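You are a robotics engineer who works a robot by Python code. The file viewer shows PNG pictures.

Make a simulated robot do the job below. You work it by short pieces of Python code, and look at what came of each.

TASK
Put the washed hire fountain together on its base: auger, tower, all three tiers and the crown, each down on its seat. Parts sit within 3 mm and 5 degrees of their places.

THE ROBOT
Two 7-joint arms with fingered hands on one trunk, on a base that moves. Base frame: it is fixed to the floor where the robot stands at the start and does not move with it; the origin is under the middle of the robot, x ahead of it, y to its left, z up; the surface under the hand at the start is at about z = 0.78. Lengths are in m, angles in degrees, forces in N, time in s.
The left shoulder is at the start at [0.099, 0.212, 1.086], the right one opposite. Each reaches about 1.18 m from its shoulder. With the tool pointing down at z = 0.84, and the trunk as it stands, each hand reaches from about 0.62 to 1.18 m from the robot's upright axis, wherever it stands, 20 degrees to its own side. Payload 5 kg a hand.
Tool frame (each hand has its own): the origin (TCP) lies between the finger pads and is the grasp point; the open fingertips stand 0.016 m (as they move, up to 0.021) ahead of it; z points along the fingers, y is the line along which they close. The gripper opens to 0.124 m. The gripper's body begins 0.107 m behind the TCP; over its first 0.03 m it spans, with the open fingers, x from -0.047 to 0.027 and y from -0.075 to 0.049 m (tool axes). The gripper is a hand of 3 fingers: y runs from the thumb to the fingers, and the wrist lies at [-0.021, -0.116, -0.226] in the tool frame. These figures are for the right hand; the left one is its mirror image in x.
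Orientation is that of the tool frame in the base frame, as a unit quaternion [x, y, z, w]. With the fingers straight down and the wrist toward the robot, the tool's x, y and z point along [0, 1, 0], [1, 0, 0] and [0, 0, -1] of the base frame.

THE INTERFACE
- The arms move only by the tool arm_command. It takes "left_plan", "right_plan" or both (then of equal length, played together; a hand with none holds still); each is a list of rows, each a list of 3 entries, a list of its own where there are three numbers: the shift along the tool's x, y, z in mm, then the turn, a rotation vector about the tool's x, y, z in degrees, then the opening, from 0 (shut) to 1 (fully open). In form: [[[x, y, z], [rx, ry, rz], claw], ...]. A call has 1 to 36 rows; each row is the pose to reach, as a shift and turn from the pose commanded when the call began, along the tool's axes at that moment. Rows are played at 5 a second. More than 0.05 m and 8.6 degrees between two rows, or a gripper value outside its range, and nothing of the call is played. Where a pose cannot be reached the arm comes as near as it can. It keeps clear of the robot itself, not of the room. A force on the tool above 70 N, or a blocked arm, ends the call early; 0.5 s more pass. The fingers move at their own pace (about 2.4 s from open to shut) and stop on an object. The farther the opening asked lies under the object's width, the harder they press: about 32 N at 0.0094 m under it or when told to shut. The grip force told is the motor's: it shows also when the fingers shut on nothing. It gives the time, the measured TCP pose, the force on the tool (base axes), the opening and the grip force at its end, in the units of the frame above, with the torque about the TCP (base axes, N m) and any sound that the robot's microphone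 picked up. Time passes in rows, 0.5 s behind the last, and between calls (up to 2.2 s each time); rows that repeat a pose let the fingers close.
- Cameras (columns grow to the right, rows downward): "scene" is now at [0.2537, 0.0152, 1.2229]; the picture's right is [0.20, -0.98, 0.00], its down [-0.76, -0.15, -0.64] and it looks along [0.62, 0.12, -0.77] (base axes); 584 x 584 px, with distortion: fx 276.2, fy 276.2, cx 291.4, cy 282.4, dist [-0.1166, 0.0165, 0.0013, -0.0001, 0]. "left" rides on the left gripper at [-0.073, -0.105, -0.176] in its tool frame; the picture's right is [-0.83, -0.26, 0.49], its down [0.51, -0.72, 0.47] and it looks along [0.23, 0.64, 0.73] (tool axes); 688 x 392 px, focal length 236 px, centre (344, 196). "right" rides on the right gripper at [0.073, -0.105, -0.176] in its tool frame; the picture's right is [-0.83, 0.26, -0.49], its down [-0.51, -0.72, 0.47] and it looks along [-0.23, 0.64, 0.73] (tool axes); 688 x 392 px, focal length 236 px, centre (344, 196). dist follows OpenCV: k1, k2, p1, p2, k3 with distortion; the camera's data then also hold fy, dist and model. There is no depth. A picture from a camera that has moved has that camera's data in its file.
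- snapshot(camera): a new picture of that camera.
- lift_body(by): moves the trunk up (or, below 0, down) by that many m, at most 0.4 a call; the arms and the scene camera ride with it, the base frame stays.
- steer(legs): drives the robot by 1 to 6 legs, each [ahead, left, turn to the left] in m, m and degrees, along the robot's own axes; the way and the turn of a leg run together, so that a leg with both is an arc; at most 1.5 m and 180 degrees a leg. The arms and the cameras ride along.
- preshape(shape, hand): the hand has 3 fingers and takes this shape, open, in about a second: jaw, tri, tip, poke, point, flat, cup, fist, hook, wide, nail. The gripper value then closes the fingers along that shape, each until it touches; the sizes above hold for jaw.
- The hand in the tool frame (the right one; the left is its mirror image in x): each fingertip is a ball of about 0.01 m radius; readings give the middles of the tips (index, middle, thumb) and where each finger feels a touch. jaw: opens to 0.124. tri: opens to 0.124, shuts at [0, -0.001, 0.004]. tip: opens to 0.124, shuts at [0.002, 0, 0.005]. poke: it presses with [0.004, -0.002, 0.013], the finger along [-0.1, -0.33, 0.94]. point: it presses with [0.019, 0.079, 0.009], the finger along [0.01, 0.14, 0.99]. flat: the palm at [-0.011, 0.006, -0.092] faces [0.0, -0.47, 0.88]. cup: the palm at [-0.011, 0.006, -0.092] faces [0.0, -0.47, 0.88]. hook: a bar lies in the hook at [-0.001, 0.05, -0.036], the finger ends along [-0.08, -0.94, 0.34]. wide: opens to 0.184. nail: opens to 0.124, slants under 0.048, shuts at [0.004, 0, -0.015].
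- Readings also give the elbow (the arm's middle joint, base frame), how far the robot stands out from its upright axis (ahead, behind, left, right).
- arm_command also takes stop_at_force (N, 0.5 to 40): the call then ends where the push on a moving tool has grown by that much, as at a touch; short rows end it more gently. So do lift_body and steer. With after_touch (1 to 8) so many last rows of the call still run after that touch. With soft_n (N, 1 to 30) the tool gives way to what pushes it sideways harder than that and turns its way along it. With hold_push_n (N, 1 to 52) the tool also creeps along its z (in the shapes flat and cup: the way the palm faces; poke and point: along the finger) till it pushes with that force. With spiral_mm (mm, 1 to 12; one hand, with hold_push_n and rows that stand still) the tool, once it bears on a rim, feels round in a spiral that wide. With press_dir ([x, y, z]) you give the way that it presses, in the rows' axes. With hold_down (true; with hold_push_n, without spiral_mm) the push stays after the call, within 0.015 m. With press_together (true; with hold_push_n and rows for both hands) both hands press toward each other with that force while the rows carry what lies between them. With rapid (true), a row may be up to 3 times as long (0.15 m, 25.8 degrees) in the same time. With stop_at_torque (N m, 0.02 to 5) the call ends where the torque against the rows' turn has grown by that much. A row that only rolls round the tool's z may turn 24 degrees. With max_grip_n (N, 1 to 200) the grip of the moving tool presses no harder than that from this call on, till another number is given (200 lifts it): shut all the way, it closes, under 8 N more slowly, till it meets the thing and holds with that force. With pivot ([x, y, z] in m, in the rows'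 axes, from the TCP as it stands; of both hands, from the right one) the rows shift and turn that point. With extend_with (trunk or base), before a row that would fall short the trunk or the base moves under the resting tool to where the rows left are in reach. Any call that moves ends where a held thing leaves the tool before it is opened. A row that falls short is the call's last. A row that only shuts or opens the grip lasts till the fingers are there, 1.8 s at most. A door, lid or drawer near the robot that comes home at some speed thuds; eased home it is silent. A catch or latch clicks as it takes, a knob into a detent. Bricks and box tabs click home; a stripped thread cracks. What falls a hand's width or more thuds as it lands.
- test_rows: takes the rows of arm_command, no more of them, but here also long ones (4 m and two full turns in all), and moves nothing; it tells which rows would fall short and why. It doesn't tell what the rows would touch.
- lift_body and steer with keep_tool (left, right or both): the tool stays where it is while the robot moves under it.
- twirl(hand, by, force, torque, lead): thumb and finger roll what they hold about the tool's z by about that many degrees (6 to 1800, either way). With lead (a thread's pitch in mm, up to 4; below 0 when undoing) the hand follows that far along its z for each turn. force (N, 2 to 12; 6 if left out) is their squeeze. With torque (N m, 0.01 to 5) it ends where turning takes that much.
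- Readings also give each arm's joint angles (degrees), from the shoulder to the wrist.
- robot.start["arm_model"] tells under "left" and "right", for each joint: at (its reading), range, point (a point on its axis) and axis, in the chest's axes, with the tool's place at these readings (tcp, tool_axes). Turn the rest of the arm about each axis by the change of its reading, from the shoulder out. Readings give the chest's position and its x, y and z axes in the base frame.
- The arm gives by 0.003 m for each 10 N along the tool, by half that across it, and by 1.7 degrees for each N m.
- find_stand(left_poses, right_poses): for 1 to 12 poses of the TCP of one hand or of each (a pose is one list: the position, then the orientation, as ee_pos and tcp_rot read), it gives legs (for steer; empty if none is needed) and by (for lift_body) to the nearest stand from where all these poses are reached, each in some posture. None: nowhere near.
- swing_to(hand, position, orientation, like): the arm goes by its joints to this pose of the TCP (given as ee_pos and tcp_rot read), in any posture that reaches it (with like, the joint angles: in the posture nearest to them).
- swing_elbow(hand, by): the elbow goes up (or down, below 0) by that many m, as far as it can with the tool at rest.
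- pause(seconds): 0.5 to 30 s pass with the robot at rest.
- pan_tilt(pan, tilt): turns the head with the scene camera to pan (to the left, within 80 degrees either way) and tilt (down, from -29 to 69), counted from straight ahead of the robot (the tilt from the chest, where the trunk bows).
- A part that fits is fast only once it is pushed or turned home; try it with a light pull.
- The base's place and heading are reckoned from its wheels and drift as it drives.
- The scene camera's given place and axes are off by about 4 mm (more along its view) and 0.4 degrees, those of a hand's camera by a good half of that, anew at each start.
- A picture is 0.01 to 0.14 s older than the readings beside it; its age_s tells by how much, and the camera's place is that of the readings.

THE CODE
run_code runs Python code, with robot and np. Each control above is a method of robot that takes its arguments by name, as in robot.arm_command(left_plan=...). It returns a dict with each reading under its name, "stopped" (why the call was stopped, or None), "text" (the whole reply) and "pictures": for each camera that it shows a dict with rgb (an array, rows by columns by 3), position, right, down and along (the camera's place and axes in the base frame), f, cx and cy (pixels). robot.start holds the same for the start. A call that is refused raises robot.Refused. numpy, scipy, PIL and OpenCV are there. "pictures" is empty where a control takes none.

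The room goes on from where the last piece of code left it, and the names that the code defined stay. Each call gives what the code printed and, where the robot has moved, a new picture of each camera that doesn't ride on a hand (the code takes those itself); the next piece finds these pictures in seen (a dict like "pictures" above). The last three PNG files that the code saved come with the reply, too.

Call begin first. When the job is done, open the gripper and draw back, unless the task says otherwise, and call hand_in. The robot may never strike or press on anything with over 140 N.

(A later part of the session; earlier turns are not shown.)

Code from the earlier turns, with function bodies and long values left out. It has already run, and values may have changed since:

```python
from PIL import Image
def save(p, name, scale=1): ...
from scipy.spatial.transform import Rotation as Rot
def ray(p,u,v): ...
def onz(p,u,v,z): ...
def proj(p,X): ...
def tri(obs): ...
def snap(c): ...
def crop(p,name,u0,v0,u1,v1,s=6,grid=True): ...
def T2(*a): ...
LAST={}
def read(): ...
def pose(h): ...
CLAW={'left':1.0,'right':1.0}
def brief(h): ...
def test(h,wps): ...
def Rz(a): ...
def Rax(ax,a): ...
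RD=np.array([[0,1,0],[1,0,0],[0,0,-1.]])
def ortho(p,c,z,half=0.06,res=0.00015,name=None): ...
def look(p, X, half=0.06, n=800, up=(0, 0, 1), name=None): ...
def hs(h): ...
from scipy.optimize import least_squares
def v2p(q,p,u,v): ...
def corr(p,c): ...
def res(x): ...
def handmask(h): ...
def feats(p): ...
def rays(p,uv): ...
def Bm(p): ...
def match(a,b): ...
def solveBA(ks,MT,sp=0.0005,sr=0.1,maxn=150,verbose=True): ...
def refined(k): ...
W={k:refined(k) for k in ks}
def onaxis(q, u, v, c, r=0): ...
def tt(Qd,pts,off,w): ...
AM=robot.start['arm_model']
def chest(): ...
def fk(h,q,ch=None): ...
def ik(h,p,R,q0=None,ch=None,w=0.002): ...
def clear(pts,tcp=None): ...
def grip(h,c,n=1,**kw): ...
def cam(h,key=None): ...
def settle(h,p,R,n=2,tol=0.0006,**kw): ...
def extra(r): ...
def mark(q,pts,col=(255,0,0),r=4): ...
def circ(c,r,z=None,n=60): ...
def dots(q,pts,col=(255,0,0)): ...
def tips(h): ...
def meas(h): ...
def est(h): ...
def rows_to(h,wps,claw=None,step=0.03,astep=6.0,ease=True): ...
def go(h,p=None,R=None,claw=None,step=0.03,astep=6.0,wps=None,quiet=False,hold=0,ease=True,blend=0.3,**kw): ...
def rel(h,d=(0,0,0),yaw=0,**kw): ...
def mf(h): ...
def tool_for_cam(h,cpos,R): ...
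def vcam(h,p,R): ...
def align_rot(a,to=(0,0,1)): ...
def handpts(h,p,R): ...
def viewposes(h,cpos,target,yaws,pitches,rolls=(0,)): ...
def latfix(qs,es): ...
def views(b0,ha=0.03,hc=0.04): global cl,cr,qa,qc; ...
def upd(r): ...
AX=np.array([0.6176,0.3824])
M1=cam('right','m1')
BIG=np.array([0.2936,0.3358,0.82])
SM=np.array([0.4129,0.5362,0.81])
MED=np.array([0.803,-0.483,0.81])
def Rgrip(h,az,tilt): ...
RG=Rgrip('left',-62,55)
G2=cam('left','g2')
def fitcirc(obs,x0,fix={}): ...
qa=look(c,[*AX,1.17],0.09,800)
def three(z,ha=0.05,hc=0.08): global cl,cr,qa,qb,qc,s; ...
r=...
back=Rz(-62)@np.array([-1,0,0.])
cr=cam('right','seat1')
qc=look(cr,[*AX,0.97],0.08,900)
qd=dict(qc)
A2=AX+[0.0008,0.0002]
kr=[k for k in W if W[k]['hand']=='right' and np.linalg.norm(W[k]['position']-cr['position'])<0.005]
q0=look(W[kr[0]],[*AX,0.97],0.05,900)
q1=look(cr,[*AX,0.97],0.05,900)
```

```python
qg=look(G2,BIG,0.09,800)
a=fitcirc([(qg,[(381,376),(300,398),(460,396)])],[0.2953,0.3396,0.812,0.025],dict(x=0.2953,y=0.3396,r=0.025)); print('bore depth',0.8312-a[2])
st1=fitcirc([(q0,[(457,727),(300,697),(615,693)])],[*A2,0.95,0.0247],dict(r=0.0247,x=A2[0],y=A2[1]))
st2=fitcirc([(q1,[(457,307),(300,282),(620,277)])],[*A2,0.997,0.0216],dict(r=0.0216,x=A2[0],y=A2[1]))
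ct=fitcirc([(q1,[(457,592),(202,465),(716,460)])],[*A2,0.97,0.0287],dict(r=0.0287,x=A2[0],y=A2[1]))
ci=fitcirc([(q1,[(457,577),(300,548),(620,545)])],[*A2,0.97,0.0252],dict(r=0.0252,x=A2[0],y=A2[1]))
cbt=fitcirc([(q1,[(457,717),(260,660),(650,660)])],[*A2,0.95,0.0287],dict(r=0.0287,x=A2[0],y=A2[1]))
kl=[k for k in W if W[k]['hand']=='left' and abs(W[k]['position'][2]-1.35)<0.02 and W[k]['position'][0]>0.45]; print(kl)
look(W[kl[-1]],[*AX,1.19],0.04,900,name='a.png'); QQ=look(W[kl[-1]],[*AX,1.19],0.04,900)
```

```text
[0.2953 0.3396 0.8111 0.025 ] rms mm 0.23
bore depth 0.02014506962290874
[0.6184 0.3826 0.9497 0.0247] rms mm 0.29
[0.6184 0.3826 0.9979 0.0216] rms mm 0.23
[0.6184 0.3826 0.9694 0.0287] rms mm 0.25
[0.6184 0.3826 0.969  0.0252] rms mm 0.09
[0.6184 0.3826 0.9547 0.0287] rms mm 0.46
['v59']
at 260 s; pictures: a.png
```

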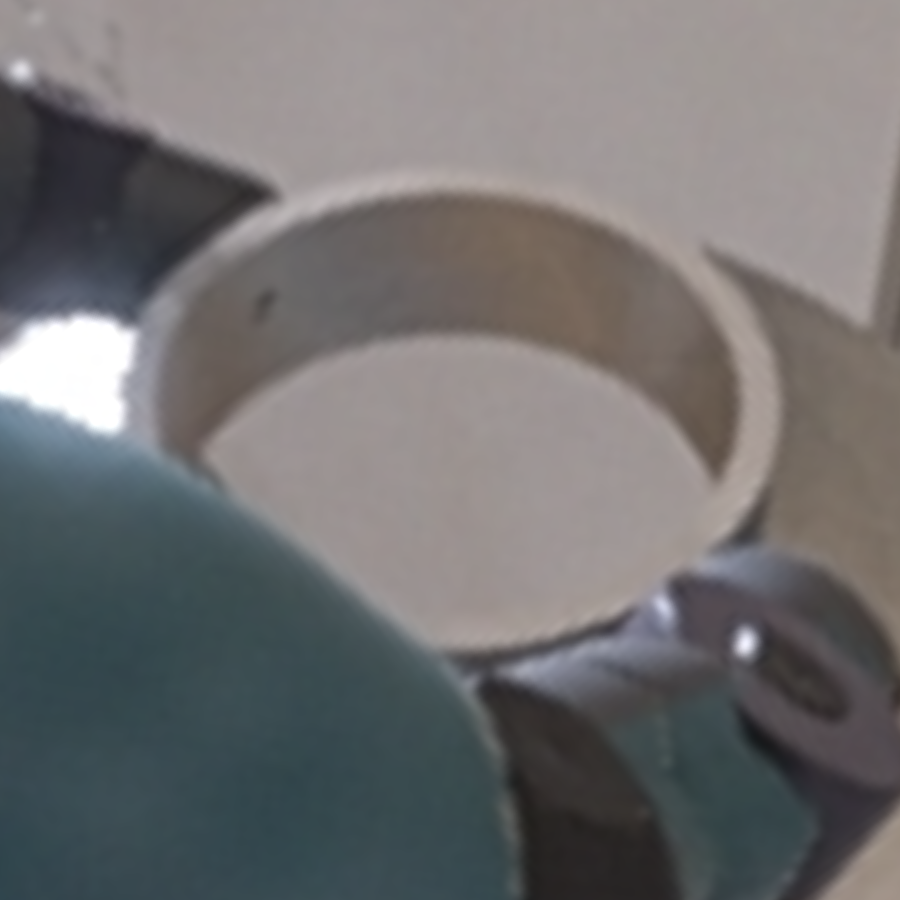

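```python
for az in (40,60,80):
    q_,e,pts=ik('right',np.array([0.803,-0.483,0.82]),Rgrip('right',az,50),q0=[80,60,-80,90,60,-30,40]); print('pick',az,round(e,1),q_.round(0),pts[3].round(2),pts[5].round(2))
for az in (80,100,115,130):
    for z in (1.012,1.19):
        p=np.array([*AX,z]); q_,e,pts=ik('right',p,Rgrip('right',az,50),q0=[100,0,-95,60,60,-30,0]); print(az,z,round(e,1),q_.round(0),pts[3].round(2),pts[5].round(2),clear(pts,p))
qa=look(M1,MED,0.08,640); qb=look(W['a1'],MED,0.08,640); qc=look(W['sc2'],MED,0.08,640)
Image.fromarray(np.hstack([qa['rgb'],qb['rgb'],qc['rgb']])).save('a.png')
print('wheel',onz(W['sc2'],457,381,0.88),'yellow',onz(W['sc2'],460,330,0.79),'blue',onz(W['sc2'],556,342,0.79),'tray',onz(W['sc2'],517,372,0.8))
```

```text
pick 40 0.0 [ 27.  44. -21.  78.  25. -25.  88.] [ 0.15 -0.53  1.03] [ 0.59 -0.51  0.95]
pick 60 0.0 [  77.   58. -108.   66.   62.   11.   91.] [ 0.27 -0.6   1.24] [ 0.61 -0.59  0.95]
pick 80 0.0 [ 46.  44. -31.  46. 116. -46. -18.] [ 0.25 -0.53  1.09] [ 0.66 -0.65  0.95]
80 1.012 0.0 [ 41.  -6. -54.  97.  -2. -65.  90.] [ 0.28 -0.14  0.96] [0.47 0.22 1.14] [0.227 0.075 0.071]
80 1.19 0.0 [ 60.  -5. -57. 104.  10. -81.  99.] [ 0.39 -0.14  1.07] [0.47 0.22 1.32] [0.181 0.164 0.219]
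100 1.012 0.0 [ 53.   3. -60.  93.  26. -52.  77.] [ 0.35 -0.2   1.01] [0.54 0.18 1.14] [0.21  0.062 0.095]
100 1.19 0.0 [ 71.   4. -62. 100.  36. -63.  89.] [ 0.44 -0.21  1.13] [0.54 0.18 1.32] [0.2   0.173 0.229]
115 1.012 0.0 [ 67.   8. -73.  87.  54. -38.  65.] [ 0.42 -0.24  1.1 ] [0.59 0.16 1.14] [0.217 0.073 0.126]
115 1.19 0.0 [ 83.   9. -73.  93.  62. -46.  75.] [ 0.48 -0.25  1.22] [0.59 0.16 1.32] [0.252 0.213 0.235]
130 1.012 0.0 [ 77.   7. -83.  77.  93. -33.  32.] [ 0.46 -0.23  1.17] [0.65 0.17 1.14] [0.22  0.1   0.168]
130 1.19 0.0 [ 90.   8. -81.  84.  95. -39.  44.] [ 0.49 -0.25  1.28] [0.65 0.17 1.32] [0.284 0.241 0.237]
wheel [ 0.5497 -0.2634  0.88  ] yellow [ 0.8039 -0.3225  0.79  ] blue [ 0.862  -0.6651  0.79  ] tray [ 0.6876 -0.4882  0.8   ]
at 260 s; pictures: a.png
```

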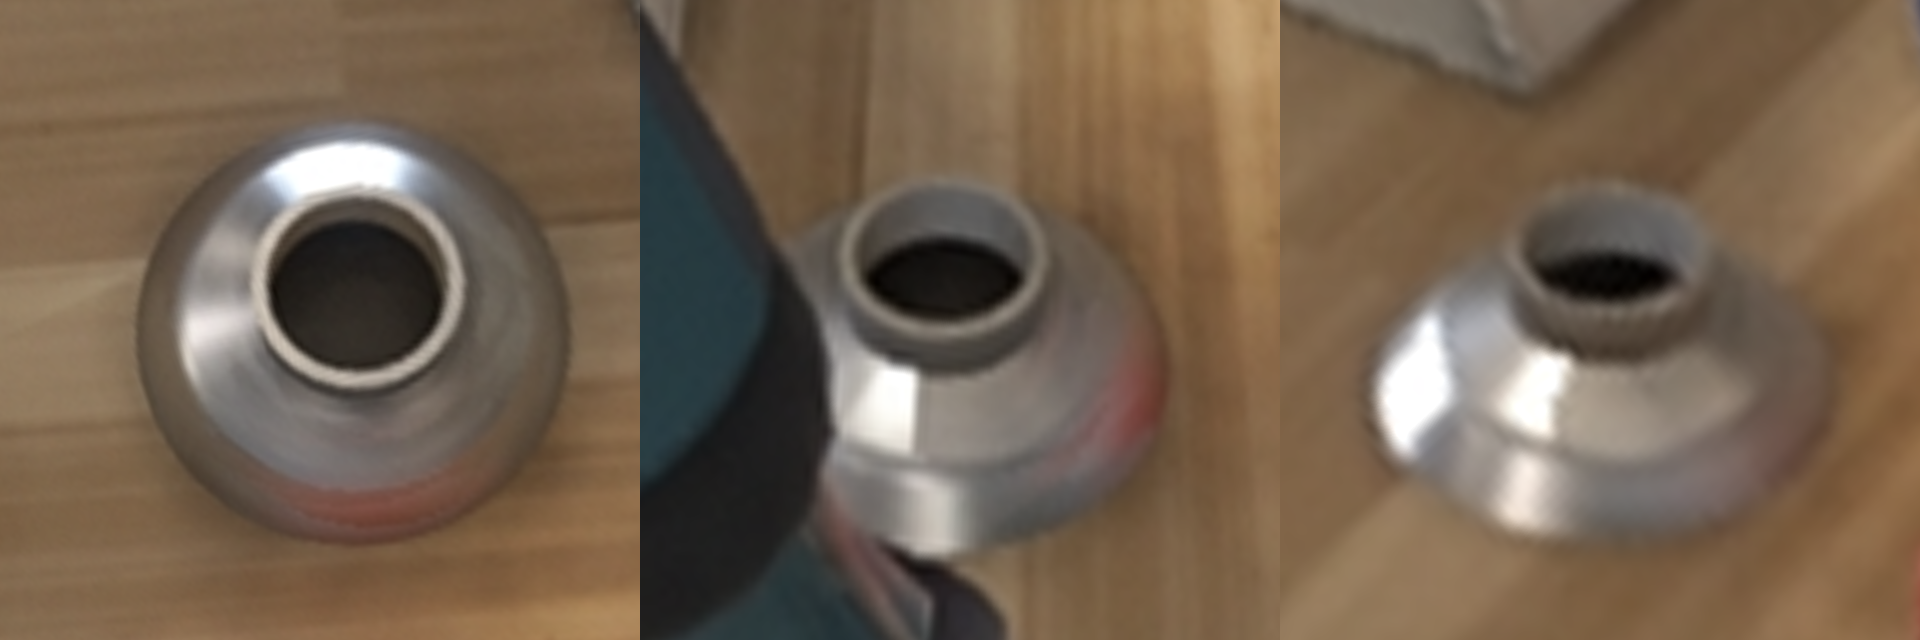

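```python
ti=fitcirc([(qa,[(269,285),(449,285),(358,197),(358,372)]),(qb,[(218,256),(392,256),(305,190),(305,322)])],[0.81,-0.49,0.825,0.022])
to=fitcirc([(qa,[(253,285),(465,285),(358,390)]),(qb,[(202,256),(408,256),(305,337)])],ti,dict(z=ti[2]))
sk=fitcirc([(qa,[(136,332),(570,332),(353,118),(353,546)]),(qb,[(528,375),(300,556)]),(qc,[(92,400),(553,395),(320,538)])],[*ti[:2],0.78,0.06])
cb=fitcirc([(qb,[(305,374)]),(qc,[(330,357)])],[*ti[:2],0.81,to[3]],dict(r=to[3],x=ti[0],y=ti[1]))
MT_=ti.copy()
def ik_el(h,p,R,ez,q0):
    rg=np.array(AM[h]['range']); q0=np.array(q0,float)
    def f(q):
        pp,RR,pts=fk(h,q)
        return np.r_[(pp-p)*1000,Rot.from_matrix(RR.T@R).as_rotvec(degrees=True)*3,(pts[3][2]-ez)*30]
    s=least_squares(f,q0,bounds=(rg[:,0]+2,rg[:,1]-2)); return s.x,np.linalg.norm(s.fun[:6]),fk(h,s.x)[2]
for az in (115,130,140):
  for ez in (1.2,1.3,1.4,1.5):
    p=np.array([*AX,1.012]); q_,e,pts=ik_el('right',p,Rgrip('right',az,50),ez,[90,7,-95,77,93,-33,32]); print(az,ez,round(e,1),q_.round(0),pts[3].round(2),clear(pts,p))
```

```text
[ 0.8104 -0.4906  0.8243  0.0216] rms mm 0.43
[ 0.81   -0.4907  0.8243  0.0256] rms mm 0.17
[ 0.8112 -0.4898  0.7804  0.0593] rms mm 0.49
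[ 0.8104 -0.4906  0.81    0.0256] rms mm 0.68
115 1.2 0.0 [ 81.  10. -92.  87.  55. -26.  81.] [ 0.47 -0.26  1.2 ] [0.245 0.104 0.126]
115 1.3 0.0 [  95.    7. -110.   87.   43.  -14.  110.] [ 0.5  -0.24  1.3 ] [0.296 0.124 0.126]
115 1.4 0.1 [ 105.    2. -124.   87.   -4.   -9.  170.] [ 0.5  -0.2   1.38] [0.35  0.127 0.126]
115 1.5 0.4 [ 106.    2. -124.   87.   -3.   -9.  170.] [ 0.5  -0.2   1.38] [0.35  0.127 0.127]
130 1.2 0.0 [ 81.   7. -89.  77.  99. -28.  31.] [ 0.47 -0.24  1.2 ] [0.231 0.112 0.168]
130 1.3 0.0 [  95.    5. -110.   77.  134.  -15.   12.] [ 0.5  -0.22  1.3 ] [0.288 0.148 0.168]
130 1.4 0.2 [ 100.    3. -117.   77.  162.  -12.   -9.] [ 0.5  -0.2   1.34] [0.313 0.156 0.168]
130 1.5 0.4 [ 100.    3. -117.   77.  162.  -12.   -9.] [ 0.5  -0.2   1.34] [0.314 0.157 0.168]
140 1.2 0.0 [ 81.   4. -88.  69. 116. -38.   8.] [ 0.47 -0.21  1.2 ] [0.216 0.117 0.19 ]
140 1.3 0.0 [  95.    2. -110.   69.  155.  -27.  -13.] [ 0.5  -0.19  1.3 ] [0.278 0.162 0.19 ]
140 1.4 0.2 [  97.    1. -114.   69.  162.  -26.  -17.] [ 0.5  -0.19  1.31] [0.288 0.167 0.19 ]
140 1.5 0.4 [  97.    1. -114.   69.  162.  -26.  -17.] [ 0.5  -0.19  1.31] [0.289 0.167 0.19 ]
at 260 s; pictures: none, as the robot has not moved
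```

```python
RM=Rgrip('right',60,45)
MC=np.array([0.8104,-0.4906,0.8168]); pg=MC-RM@np.array([0,-0.0005,0.0048])
wps=[([0.83,0.10,1.14],Rz(65)@Rax([0,-1,0],20)@RD),([0.81,-0.40,1.10],RM),([0.79,-0.50,1.0],RM)]
t=test('right',wps+[(pg,RM)]); print(t); assert t.startswith('every')
go('right',wps=wps[:1]); print(clear(fk('right',LAST['right_joint angles'])[2]))
go('right',wps=wps[1:],step=0.035)
upd(robot.preshape(shape='tip',hand='right')); CLAW['right']=1.0
grip('right',0.62,2)
go('right',pg+[0,0,0.035],RM,step=0.02,hold=2)
c=cam('right'); s=cam('scene')
qa=look(c,MC+[0,0,0.015],0.08,800); qb=look(s,MC+[0,0,0.015],0.2,800)
for q in (qa,qb): dots(q,circ(MC,0.0256,0.8243)); mark(q,tips('right'),(0,255,0))
Image.fromarray(np.hstack([qa['rgb'],qb['rgb']])).save('a.png'); print(tips('right'))
```

```text
every row is in reach
right fingertips at the last pose, as now bent (base frame): [[0.857, -0.508, 0.826], [0.848, -0.524, 0.81], [0.764, -0.465, 0.818]]
right t 262.4 pos [0.8293 0.0997 1.1405] z [ 0.139  0.312 -0.94 ] y [0.403 0.849 0.341] F [0.0, -0.3, 0.1] T [-0.02, 0.01, 0.02] w 0.0805 gf 0.1 
   q [102.1, 26.2, -98.3, 76.9, 118.6, -28.9, -30.6] elb [0.459, -0.3905, 1.367] stop None
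[0.444 0.294]
right t 269.7 pos [ 0.7914 -0.5005  1.0014] z [ 0.357  0.611 -0.707] y [ 0.867 -0.498  0.007] F [-1.5, -0.3, 0.2] T [-0.02, 0.01, -0.04] w 0.0805 gf 0.0 
   q [32.6, 52.0, -11.4, 84.3, 66.0, -44.3, 43.4] elb [0.1593, -0.5856, 1.0973] stop None
right claw 0.62 w 0.0771 gf 0.0 [[-0.0006, 0.0485, 0.0059], [-0.0126, -0.0043, -0.0573], [0.0002, -0.0495, 0.0048]] F [0.5, 0.1, 1.1] None
right t 274.8 pos [ 0.8079 -0.4945  0.8558] z [ 0.353  0.611 -0.709] y [ 0.865 -0.502 -0.002] F [-0.4, 0.5, 1.3] T [-0.03, 0.0, -0.02] w 0.0771 gf 0.0 
   q [33.0, 43.5, -15.3, 69.5, 69.7, -35.1, 29.2] elb [0.1833, -0.5353, 1.0498] stop None
[[ 0.8517 -0.5156  0.8511]
 [ 0.7795 -0.535   0.8876]
 [ 0.7668 -0.4666  0.8526]]
at 275 s; pictures: scene, a.png
```

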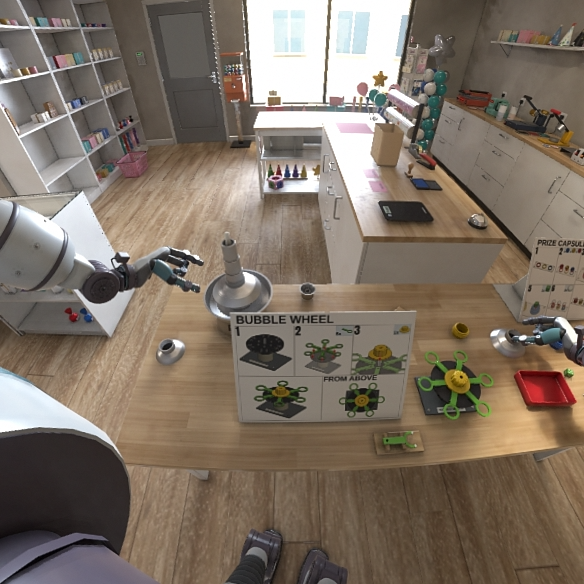

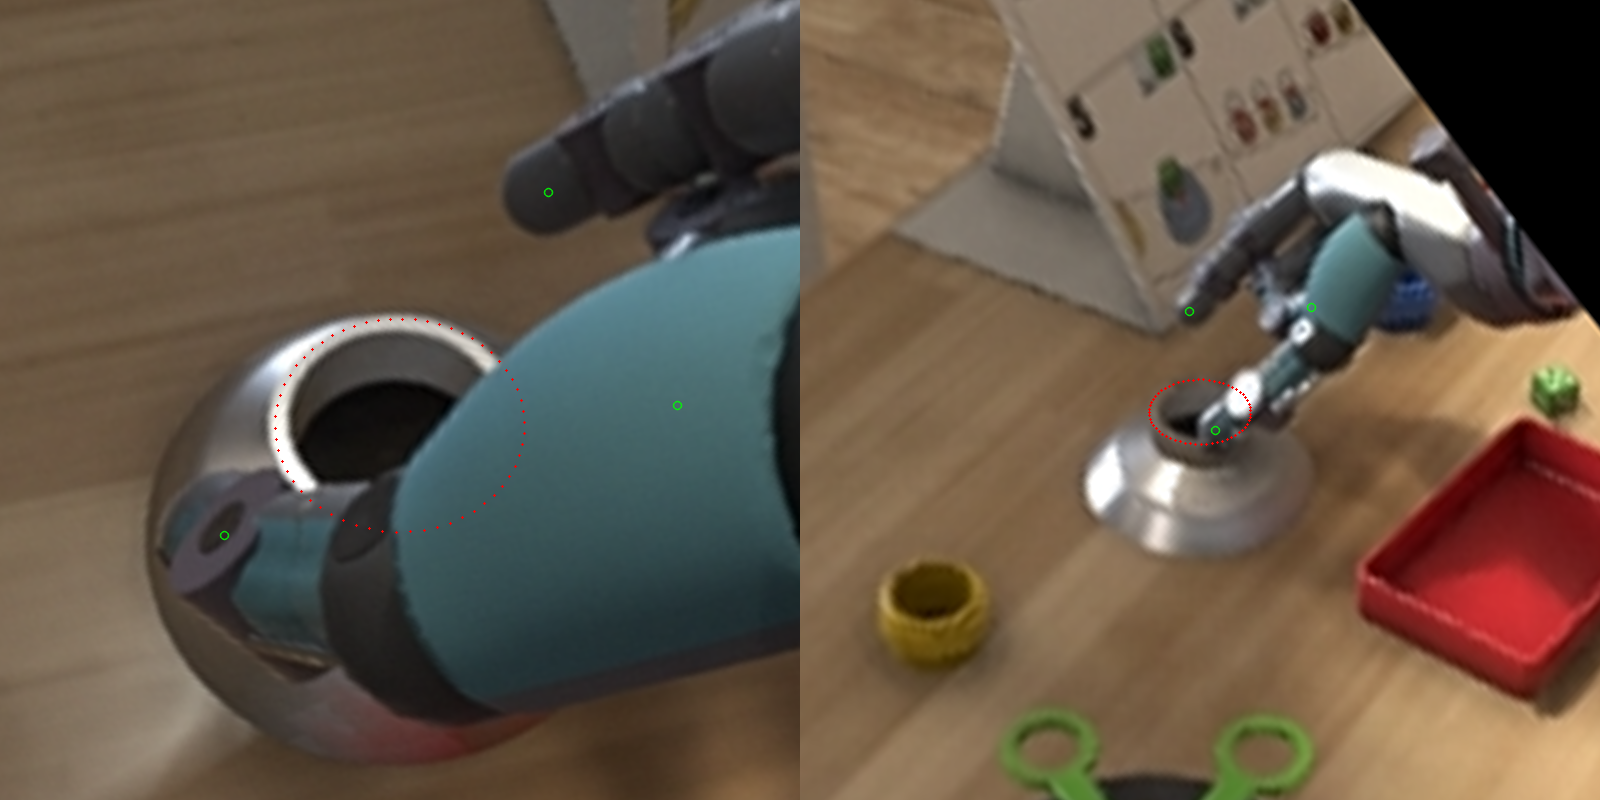

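```python
rel('right',[0.0014,0.0014,-0.035],step=0.006,hold=2,stop_at_force=3); print(tips('right'))
grip('right',0.5,2)
grip('right',0.0,8,max_grip_n=9)
tp,tR=meas('right'); print([tp+tR@np.array(x) for x in LAST['right_touch'] if x is not None])
c0=cam('right')
rel('right',[0,0,0.015],step=0.003,hold=4); print(mf('right'))
c=cam('right')
MC2=np.array([0.8108,-0.4895,0.8168])
qa=look(c0,MC2,0.08,800); qb=look(c,MC2+[0,0,0.015],0.08,800)
dots(qa,circ(MC2,0.0256,0.8243)); dots(qb,circ(MC2,0.0256,0.8243+0.015)); dots(qa,circ(MC2,0.0593,0.7805,100)); dots(qb,circ(MC2,0.0593,0.7955,100))
Image.fromarray(np.hstack([qa['rgb'],qb['rgb']])).save('a.png')
```

```text
right t 277.2 pos [ 0.8091 -0.4923  0.821 ] z [ 0.351  0.61  -0.71 ] y [ 0.865 -0.501 -0.003] F [0.3, 0.5, 0.5] T [-0.01, 0.01, -0.02] w 0.0771 gf 0.1 
   q [33.4, 41.3, -15.6, 65.3, 72.0, -33.2, 24.1] elb [0.193, -0.521, 1.0373] stop None
[[ 0.8529 -0.5134  0.8163]
 [ 0.7807 -0.5328  0.8528]
 [ 0.768  -0.4644  0.8179]]
right claw 0.5 w 0.0601 gf 0.0 [[-0.0003, 0.0398, 0.0046], [-0.0126, -0.0043, -0.0573], [0.0007, -0.0405, 0.0043]] F [0.5, 0.8, -0.2] None
   >> right_touch: [[0.0, 0.0247, 0.0052], -, [-0.0004, -0.0251, 0.0041]]
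right claw 0.0 w 0.043 gf 9.4 [[0.0013, 0.0298, 0.0047], [-0.0128, -0.004, -0.071], [0.0002, -0.0338, 0.0041]] F [0.6, -0.1, -0.2] None
[array([ 0.8325, -0.5014,  0.8174]), array([ 0.7889, -0.4774,  0.8179])]
right t 283.3 pos [ 0.8112 -0.4922  0.8347] z [ 0.351  0.61  -0.71 ] y [ 0.865 -0.501 -0.003] F [0.8, -0.1, -0.8] T [0.01, -0.03, 0.01] w 0.0431 gf 8.7 
   q [33.2, 42.1, -15.4, 67.1, 70.7, -34.0, 26.4] elb [0.1871, -0.5265, 1.0419] stop None
   >> right_touch: [[0.0001, 0.0252, 0.0045], -, [-0.0002, -0.025, 0.0037]]
[0.1, 0.33, -0.85]
at 283 s; pictures: scene, a.png
```

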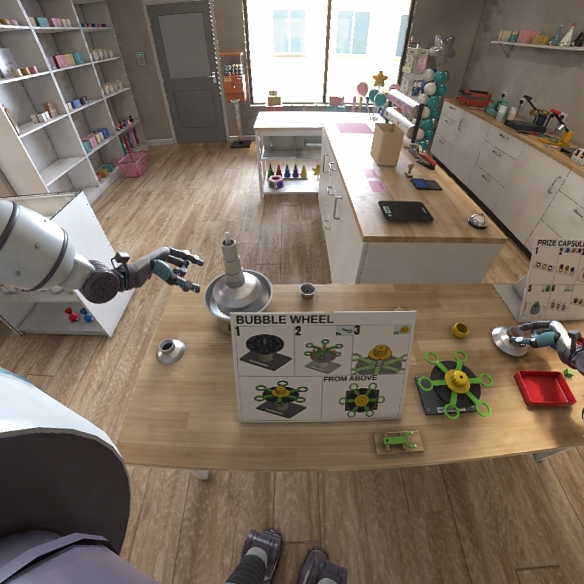

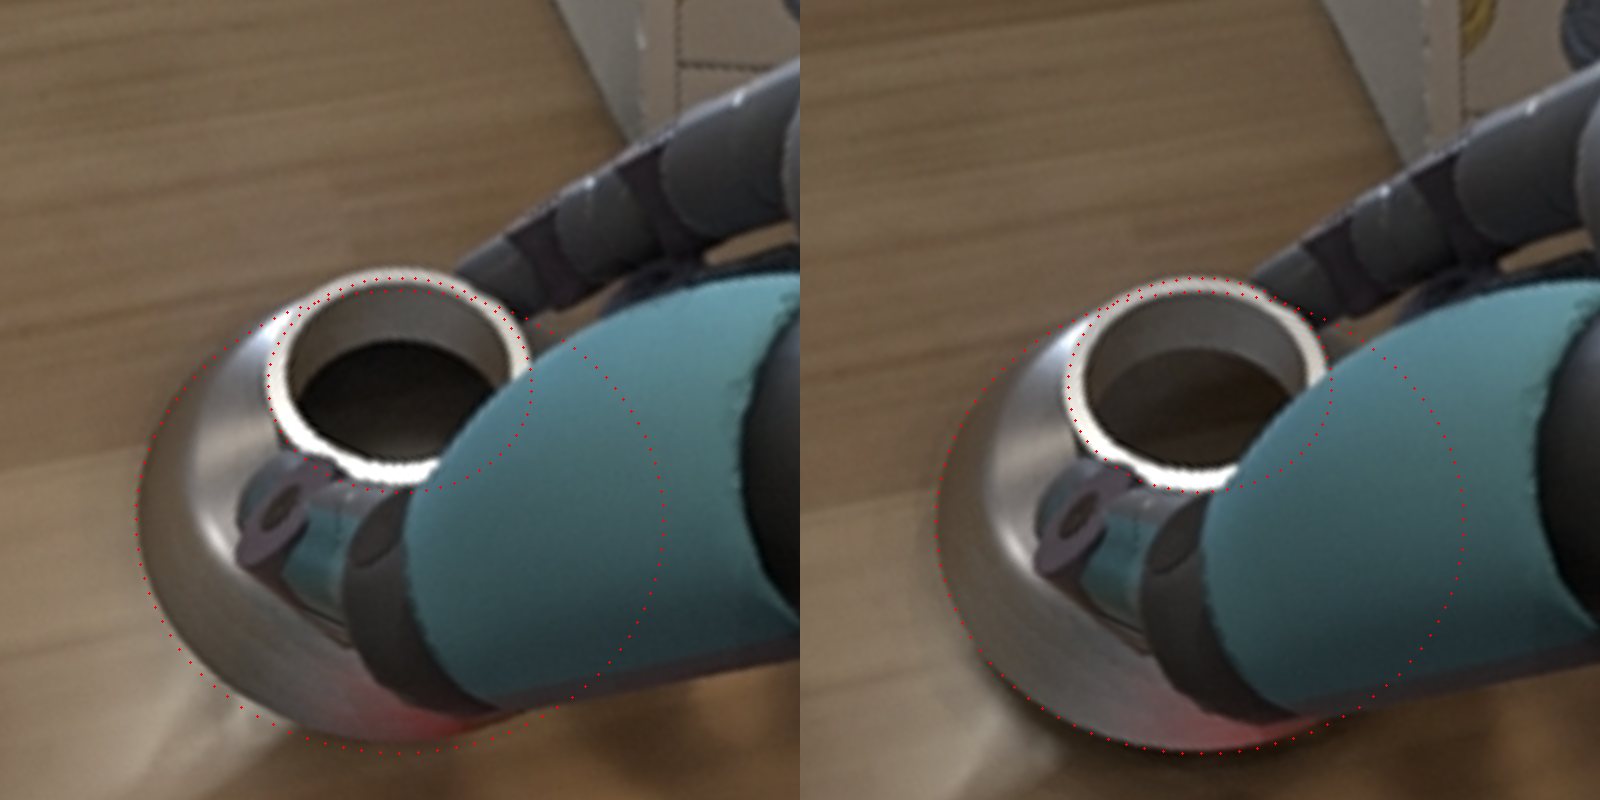

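```python
tp,tR=est('right')
TOFF=tR.T@(np.array([0.8105,-0.4890,0.8243+0.015])-tp); print(TOFF)
go('right',[0.79,-0.46,1.20],tR,step=0.02)
r=upd(robot.swing_elbow(hand='right',by=0.15)); brief('right'); extra(r)
RM2=Rz(65)@tR
wps=[([0.80,-0.1,1.20],Rz(30)@tR),([0.72,0.25,1.20],Rz(58)@tR),(np.array([*AX,1.20])-RM2@TOFF,RM2)]
t=test('right',wps+[(np.array([*AX,1.018])-RM2@TOFF,RM2)]); print(t); assert t.startswith('every')
for w in wps[:2]:
    go('right',*w,step=0.02,astep=4); print(clear(fk('right',LAST['right_joint angles'])[2],meas('right')[0]))
```

```text
[ 0.0051 -0.0015 -0.0005]
right t 287.9 pos [ 0.7895 -0.4595  1.2009] z [ 0.351  0.61  -0.71 ] y [ 0.865 -0.501 -0.003] F [-0.2, -0.2, -0.9] T [-0.02, 0.03, 0.03] w 0.0431 gf 8.8 
   q [46.0, 55.9, -11.9, 94.8, 62.5, -61.9, 57.8] elb [0.207, -0.6044, 1.1578] stop None
   >> right_touch: [[-0.0006, 0.0241, 0.0048], -, [-0.0004, -0.0249, 0.0035]]
right t 290.1 pos [ 0.79   -0.459   1.2011] z [ 0.351  0.61  -0.71 ] y [ 0.865 -0.501 -0.003] F [0.3, -0.4, -0.6] T [-0.06, 0.02, -0.02] w 0.0425 gf 9.2 
   q [75.4, 73.5, -60.5, 94.7, 75.6, -40.4, 68.2] elb [0.1761, -0.6602, 1.3062] stop None
   >> right_touch: [[0.0003, 0.0242, 0.0047], -, [0.0002, -0.0261, 0.004]]
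every row is in reach
right fingertips at the last pose, as now bent (base frame): [[0.645, 0.402, 1.012], [0.653, 0.331, 1.056], [0.593, 0.363, 1.011]]
right t 294.5 pos [ 0.7997 -0.1016  1.2013] z [ 0.002  0.705 -0.71 ] y [ 1.    -0.003  0.   ] F [-0.5, -1.0, -0.4] T [-0.01, -0.01, 0.01] w 0.0443 gf 9.5 
   q [81.4, 48.5, -64.2, 96.2, 77.4, -46.3, 59.7] elb [0.3444, -0.5518, 1.2617] stop None
   >> right_touch: [[0.0008, 0.024, 0.0042], -, [-0.0001, -0.0261, 0.0042]]
[0.54  0.352 0.256]
right t 298.9 pos [0.7194 0.2522 1.2002] z [-0.33   0.627 -0.706] y [0.883 0.47  0.004] F [0.6, -0.5, -1.2] T [-0.02, -0.02, 0.0] w 0.0447 gf 8.6 
   q [85.2, 17.7, -69.2, 85.1, 82.5, -48.8, 48.0] elb [0.471, -0.3235, 1.2508] stop None
   >> right_touch: [[0.0016, 0.0245, 0.005], -, [0.0015, -0.0256, 0.0046]]
[0.318 0.244 0.284]
at 299 s; pictures: scene
```

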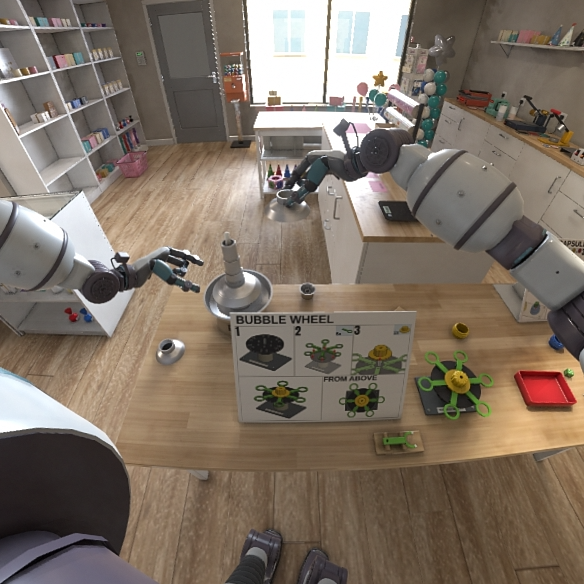

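```python
r=upd(robot.swing_elbow(hand='right',by=0.11)); brief('right'); extra(r)
AX=np.array([0.6180,0.3824])
go('right',np.array([*AX,1.195])-RM2@TOFF,RM2,step=0.015,astep=4,hold=2); print(clear(fk('right',LAST['right_joint angles'])[2],meas('right')[0]))
three(1.15,0.08,0.08)
tp,tR=meas('right'); cc=tp+tR@TOFF; print(cc)
for q in (qa,qb,qc): dots(q,circ(cc,0.0256)); dots(q,circ(cc,0.0593,cc[2]-0.0438,100))
Image.fromarray(np.hstack([qa['rgb'],qb['rgb'],qc['rgb']])).save('a.png')
```

```text
right t 300.4 pos [0.7203 0.2516 1.2009] z [-0.33   0.627 -0.705] y [0.884 0.467 0.003] F [-0.7, 0.4, -0.7] T [0.01, -0.03, 0.01] w 0.0447 gf 8.4 
   q [101.0, 20.1, -92.2, 85.1, 99.7, -32.4, 47.5] elb [0.4796, -0.3414, 1.363] stop None
   >> right_touch: [[0.0014, 0.0242, 0.0054], -, [0.0005, -0.025, 0.0041]]
right t 303.9 pos [0.6214 0.3787 1.1913] z [-0.405  0.58  -0.706] y [ 0.821  0.571 -0.001] F [-0.6, 0.4, -1.2] T [0.04, -0.02, -0.01] w 0.0453 gf 9.1 
   q [102.7, 9.0, -95.5, 86.8, 92.6, -29.4, 58.3] elb [0.4966, -0.2515, 1.3744] stop None
   >> right_touch: [[0.0011, 0.0234, 0.0055], -, [0.0004, -0.0262, 0.0027]]
[0.364 0.296 0.239]
[0.6183 0.3805 1.1952]
at 304 s; pictures: scene, a.png
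```

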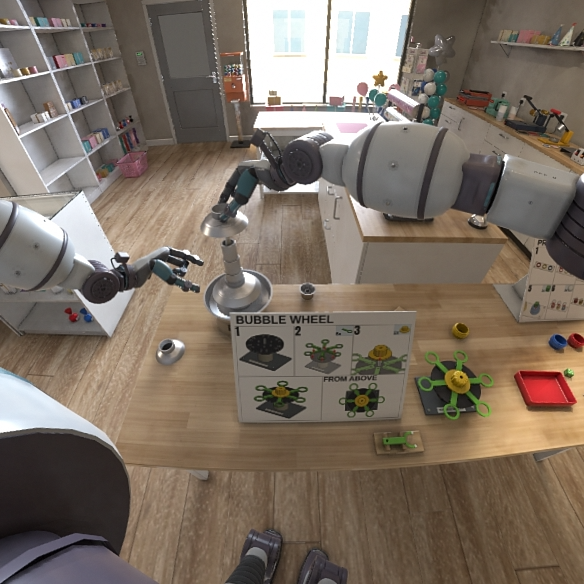

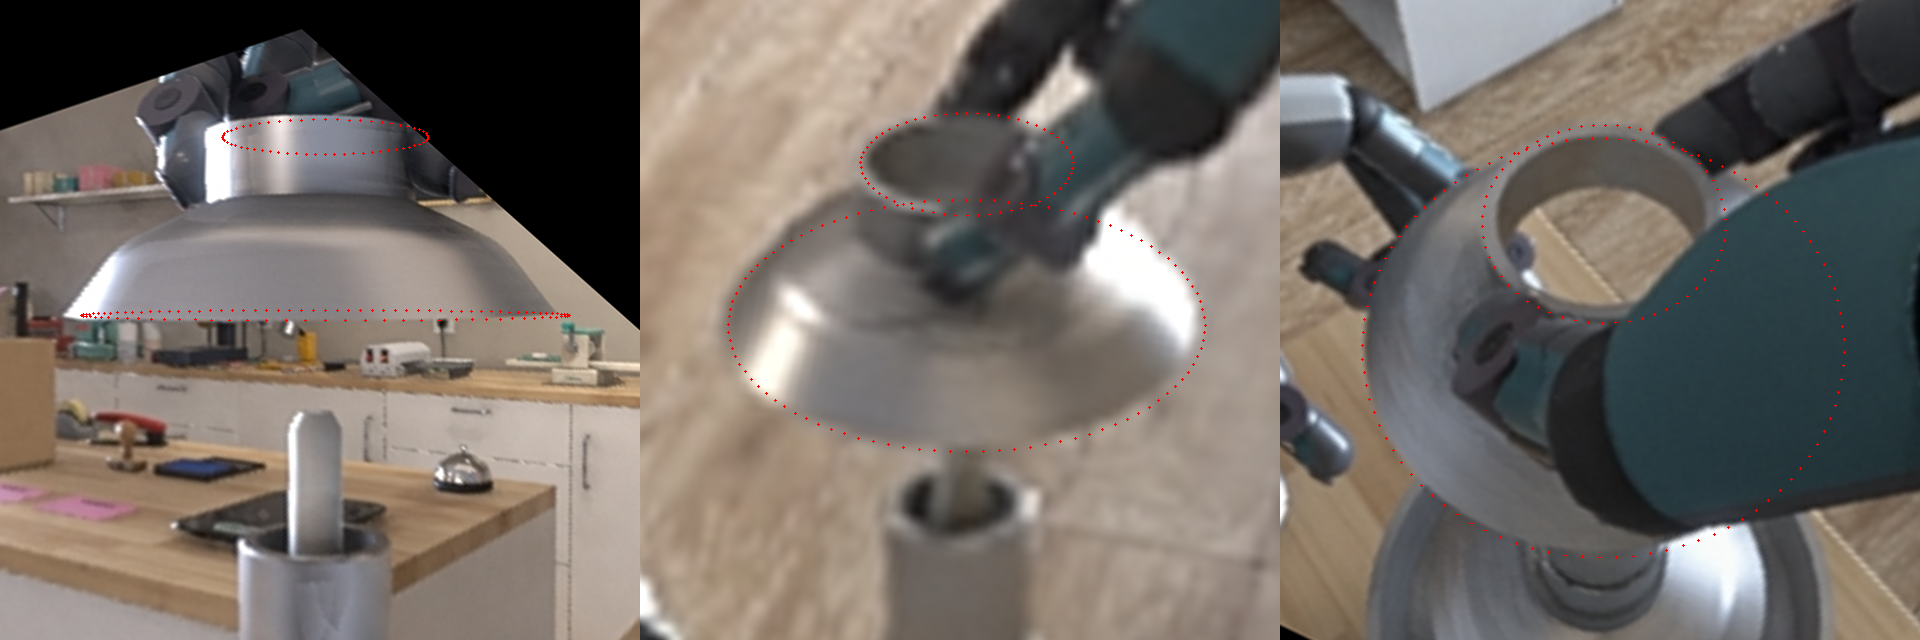

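```python
r=rel('right',latfix([qa,qb],[0.0014,-0.0002])+[0,0,-0.07],step=0.006,hold=2,stop_at_force=2.5); print(mf('right'))
if r['stopped'] is None:
    r=rel('right',[0,0,-0.055],step=0.003,hold=3,stop_at_force=2.5); print(mf('right'))
print(clear(fk('right',LAST['right_joint angles'])[2],meas('right')[0]))
three(1.07,0.06,0.06)
```

```text
right t 307.6 pos [0.6206 0.3791 1.1217] z [-0.405  0.58  -0.706] y [ 0.821  0.571 -0.001] F [1.6, 0.5, -0.8] T [-0.01, 0.0, -0.04] w 0.0453 gf 8.6 
   q [98.0, 8.6, -98.0, 85.8, 88.5, -25.8, 58.1] elb [0.495, -0.2469, 1.3345] stop None
   >> right_touch: [[0.0006, 0.0237, 0.0053], -, [-0.0002, -0.0264, 0.0031]]
[-0.07, -0.48, -0.95]
right t 312.8 pos [0.6206 0.3794 1.0663] z [-0.405  0.58  -0.706] y [ 0.821  0.571 -0.001] F [0.2, 0.5, -0.8] T [-0.05, -0.02, 0.0] w 0.0454 gf 8.9 
   q [94.7, 7.9, -100.3, 83.8, 86.9, -22.7, 56.7] elb [0.4916, -0.2415, 1.304] stop None
   >> right_touch: [[0.0009, 0.0234, 0.0053], -, [0.0006, -0.0266, 0.0036]]
[-0.11, -0.24, -0.88]
[0.302 0.191 0.182]
at 313 s; pictures: scene, a.png
```

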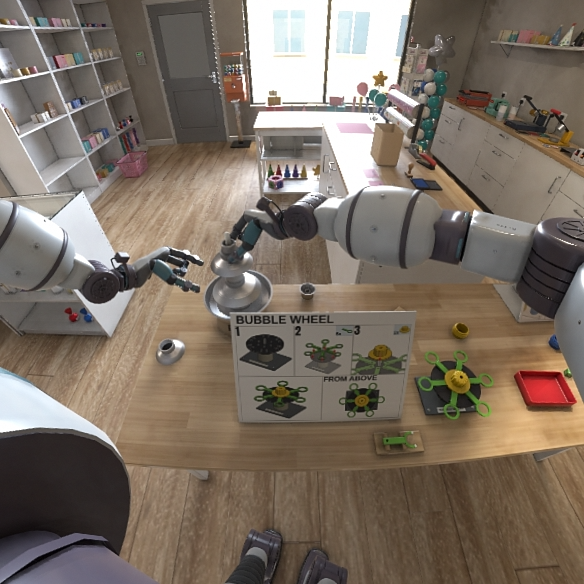

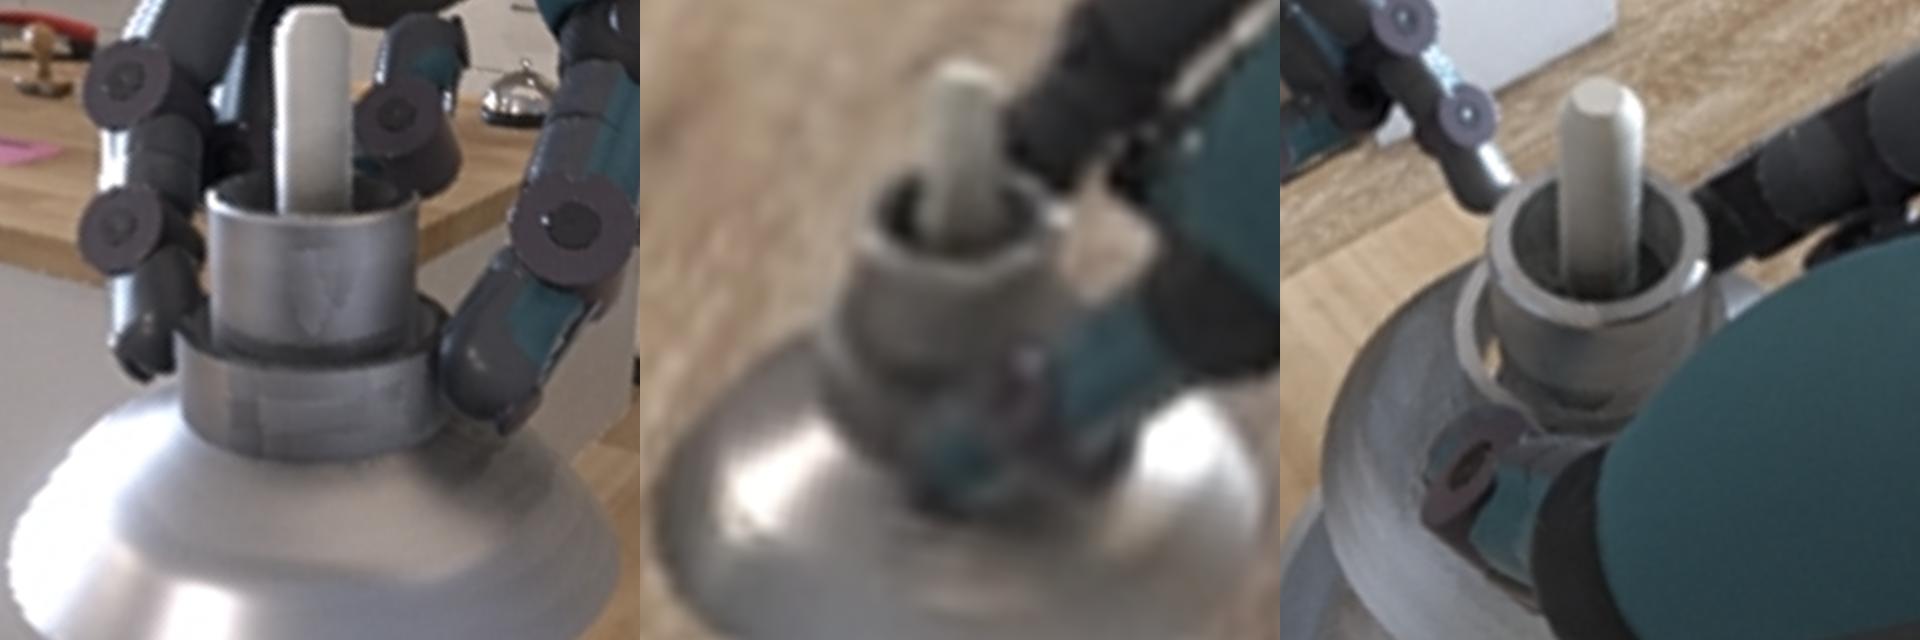

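```python
r=rel('right',[0,0,-0.025],step=0.0012,ease=False,hold=3,stop_at_force=3); print(mf('right'))
if r['stopped'] is None:
    r=rel('right',[0,0,-0.034],step=0.0012,ease=False,hold=3,stop_at_force=3.5)
read(); print(mf('right'),meas('right')[0]); print(clear(fk('right',LAST['right_joint angles'])[2],meas('right')[0]))
three(1.02,0.07,0.07)
```

```text
right t 317.8 pos [0.6217 0.3796 1.0422] z [-0.405  0.58  -0.706] y [ 0.821  0.571 -0.001] F [-0.1, 0.4, -1.0] T [0.03, 0.03, -0.03] w 0.0437 gf 9.0 
   q [93.0, 7.5, -101.2, 82.7, 86.4, -21.5, 55.7] elb [0.4901, -0.2392, 1.2898] stop None
   >> right_touch: [[0.0, 0.0239, 0.0052], -, [-0.0003, -0.0246, 0.0035]]
[0.21, -0.24, -0.99]
right t 323.3 pos [0.622  0.3797 1.0145] z [-0.406  0.58  -0.707] y [ 0.821  0.571 -0.003] F [0.7, 0.2, 0.6] T [0.01, 0.03, 0.04] w 0.0438 gf 8.6 
   q [91.2, 7.1, -102.0, 81.2, 86.5, -20.1, 53.9] elb [0.4897, -0.2374, 1.2735] stop stopped in row 25 (right hand): the force on the tool changed by as much as was asked; the commanded pose now lies on the row's line, as far along as the tool got
   >> right_touch: [[0.0003, 0.024, 0.0054], -, [0.0012, -0.0245, 0.0042]]
   >> stopped in row 25 (right hand): the force on the tool changed by as much as was asked; the commanded pose now lies on the row's line, as far along as the tool got
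[-0.15, -0.01, 1.6] [0.622  0.3798 1.0146]
[0.276 0.148 0.161]
at 324 s; pictures: scene, a.png
```

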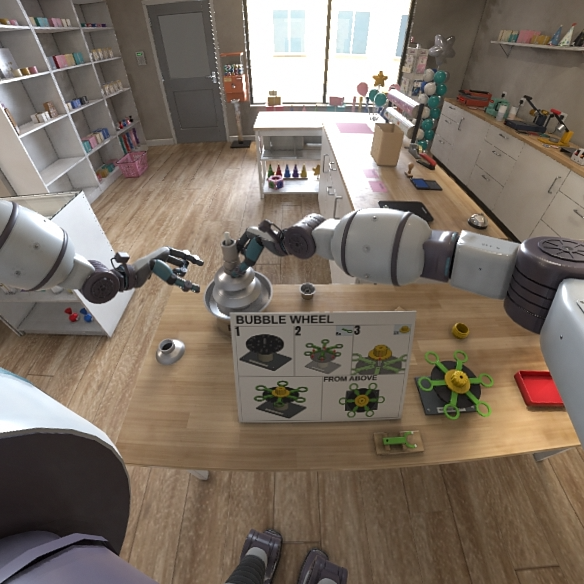

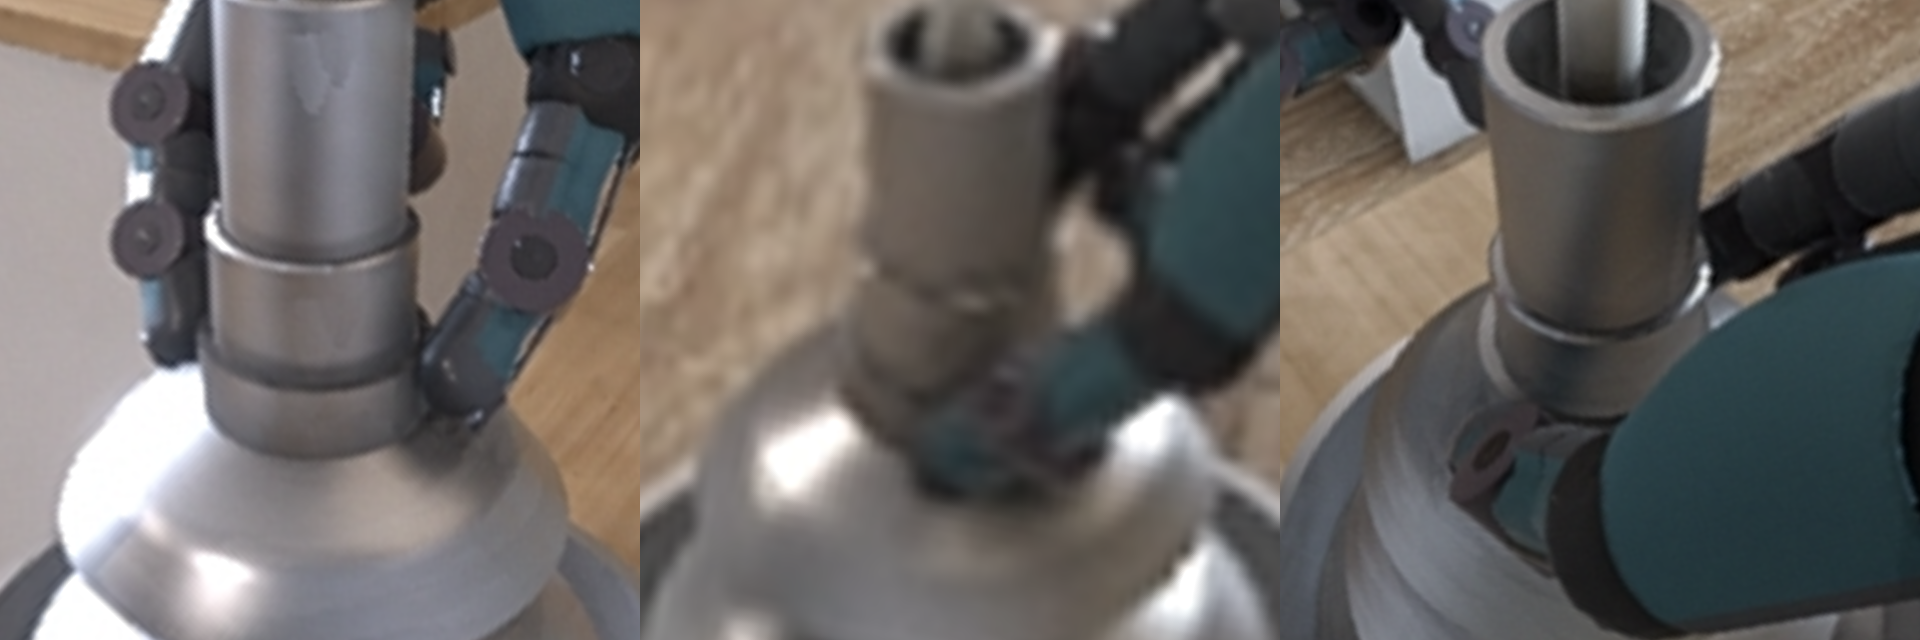

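```python
grip('right',0.5,2); grip('right',0.62,2)
back=Rz(125)@np.array([-1,0,0.])
rel('right',back*0.11+[0,0,0.06],step=0.012,hold=1,stop_at_force=4); print(clear(fk('right',LAST['right_joint angles'])[2],meas('right')[0]))
cl=cam('left','seat2'); cr=cam('right','seat2r')
qa=look(cl,[*AX,1.02],0.09,800); qc=look(cr,[*AX,1.02],0.09,800)
for q in (qa,qc):
    for z,r_ in [(1.046,0.0216),(1.018,0.0256),(1.018-0.0438,0.0593)]: dots(q,circ(AX+[0.0004,0.0004],r_,z,40))
Image.fromarray(np.hstack([qa['rgb'],qc['rgb']])).save('a.png')
wps=[([0.48,0.60,0.98],RG),([0.36,0.68,0.86],RG)]
t=test('left',wps); print(t); assert t.startswith('every')
go('left',wps=wps,hold=2)
S2=cam('left','s2'); s=cam('scene','sc3')
qa=look(S2,SM,0.06,800); qb=look(s,SM,0.06,800)
Image.fromarray(np.hstack([qa['rgb'],qb['rgb']])).save('b.png')
```

```text
right claw 0.5 w 0.0616 gf 0.2 [[0.0007, 0.0394, 0.005], [-0.0128, -0.0045, -0.0568], [0.0012, -0.0421, 0.0039]] F [0.1, -0.2, 0.7] None
right claw 0.62 w 0.0764 gf 0.2 [[0.0003, 0.0482, 0.0055], [-0.0128, -0.0045, -0.0568], [-0.0002, -0.0488, 0.0041]] F [0.2, 0.3, 0.5] None
right t 332.0 pos [0.6843 0.2891 1.0754] z [-0.405  0.58  -0.707] y [ 0.822  0.57  -0.004] F [-0.1, -0.6, 0.5] T [-0.01, -0.02, -0.03] w 0.0764 gf 0.1 
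   q [90.8, 15.8, -92.9, 81.5, 100.6, -29.5, 35.3] elb [0.4818, -0.3082, 1.2775] stop None
[0.323 0.19  0.211]
every row is in reach
left fingertips at the last pose, as now bent (base frame): [[0.408, 0.702, 0.858], [0.331, 0.727, 0.883], [0.314, 0.653, 0.858]]
left t 336.0 pos [0.3597 0.6809 0.8611] z [ 0.387 -0.721 -0.575] y [0.882 0.471 0.003] F [0.3, 0.6, 0.8] T [0.03, 0.01, 0.02] w 0.0875 gf 0.1 
   q [-28.0, 100.2, -40.9, 86.5, 69.7, 57.0, 82.7] elb [0.0808, 0.6876, 1.3941] stop None
at 336 s; pictures: scene, a.png, b.png
```

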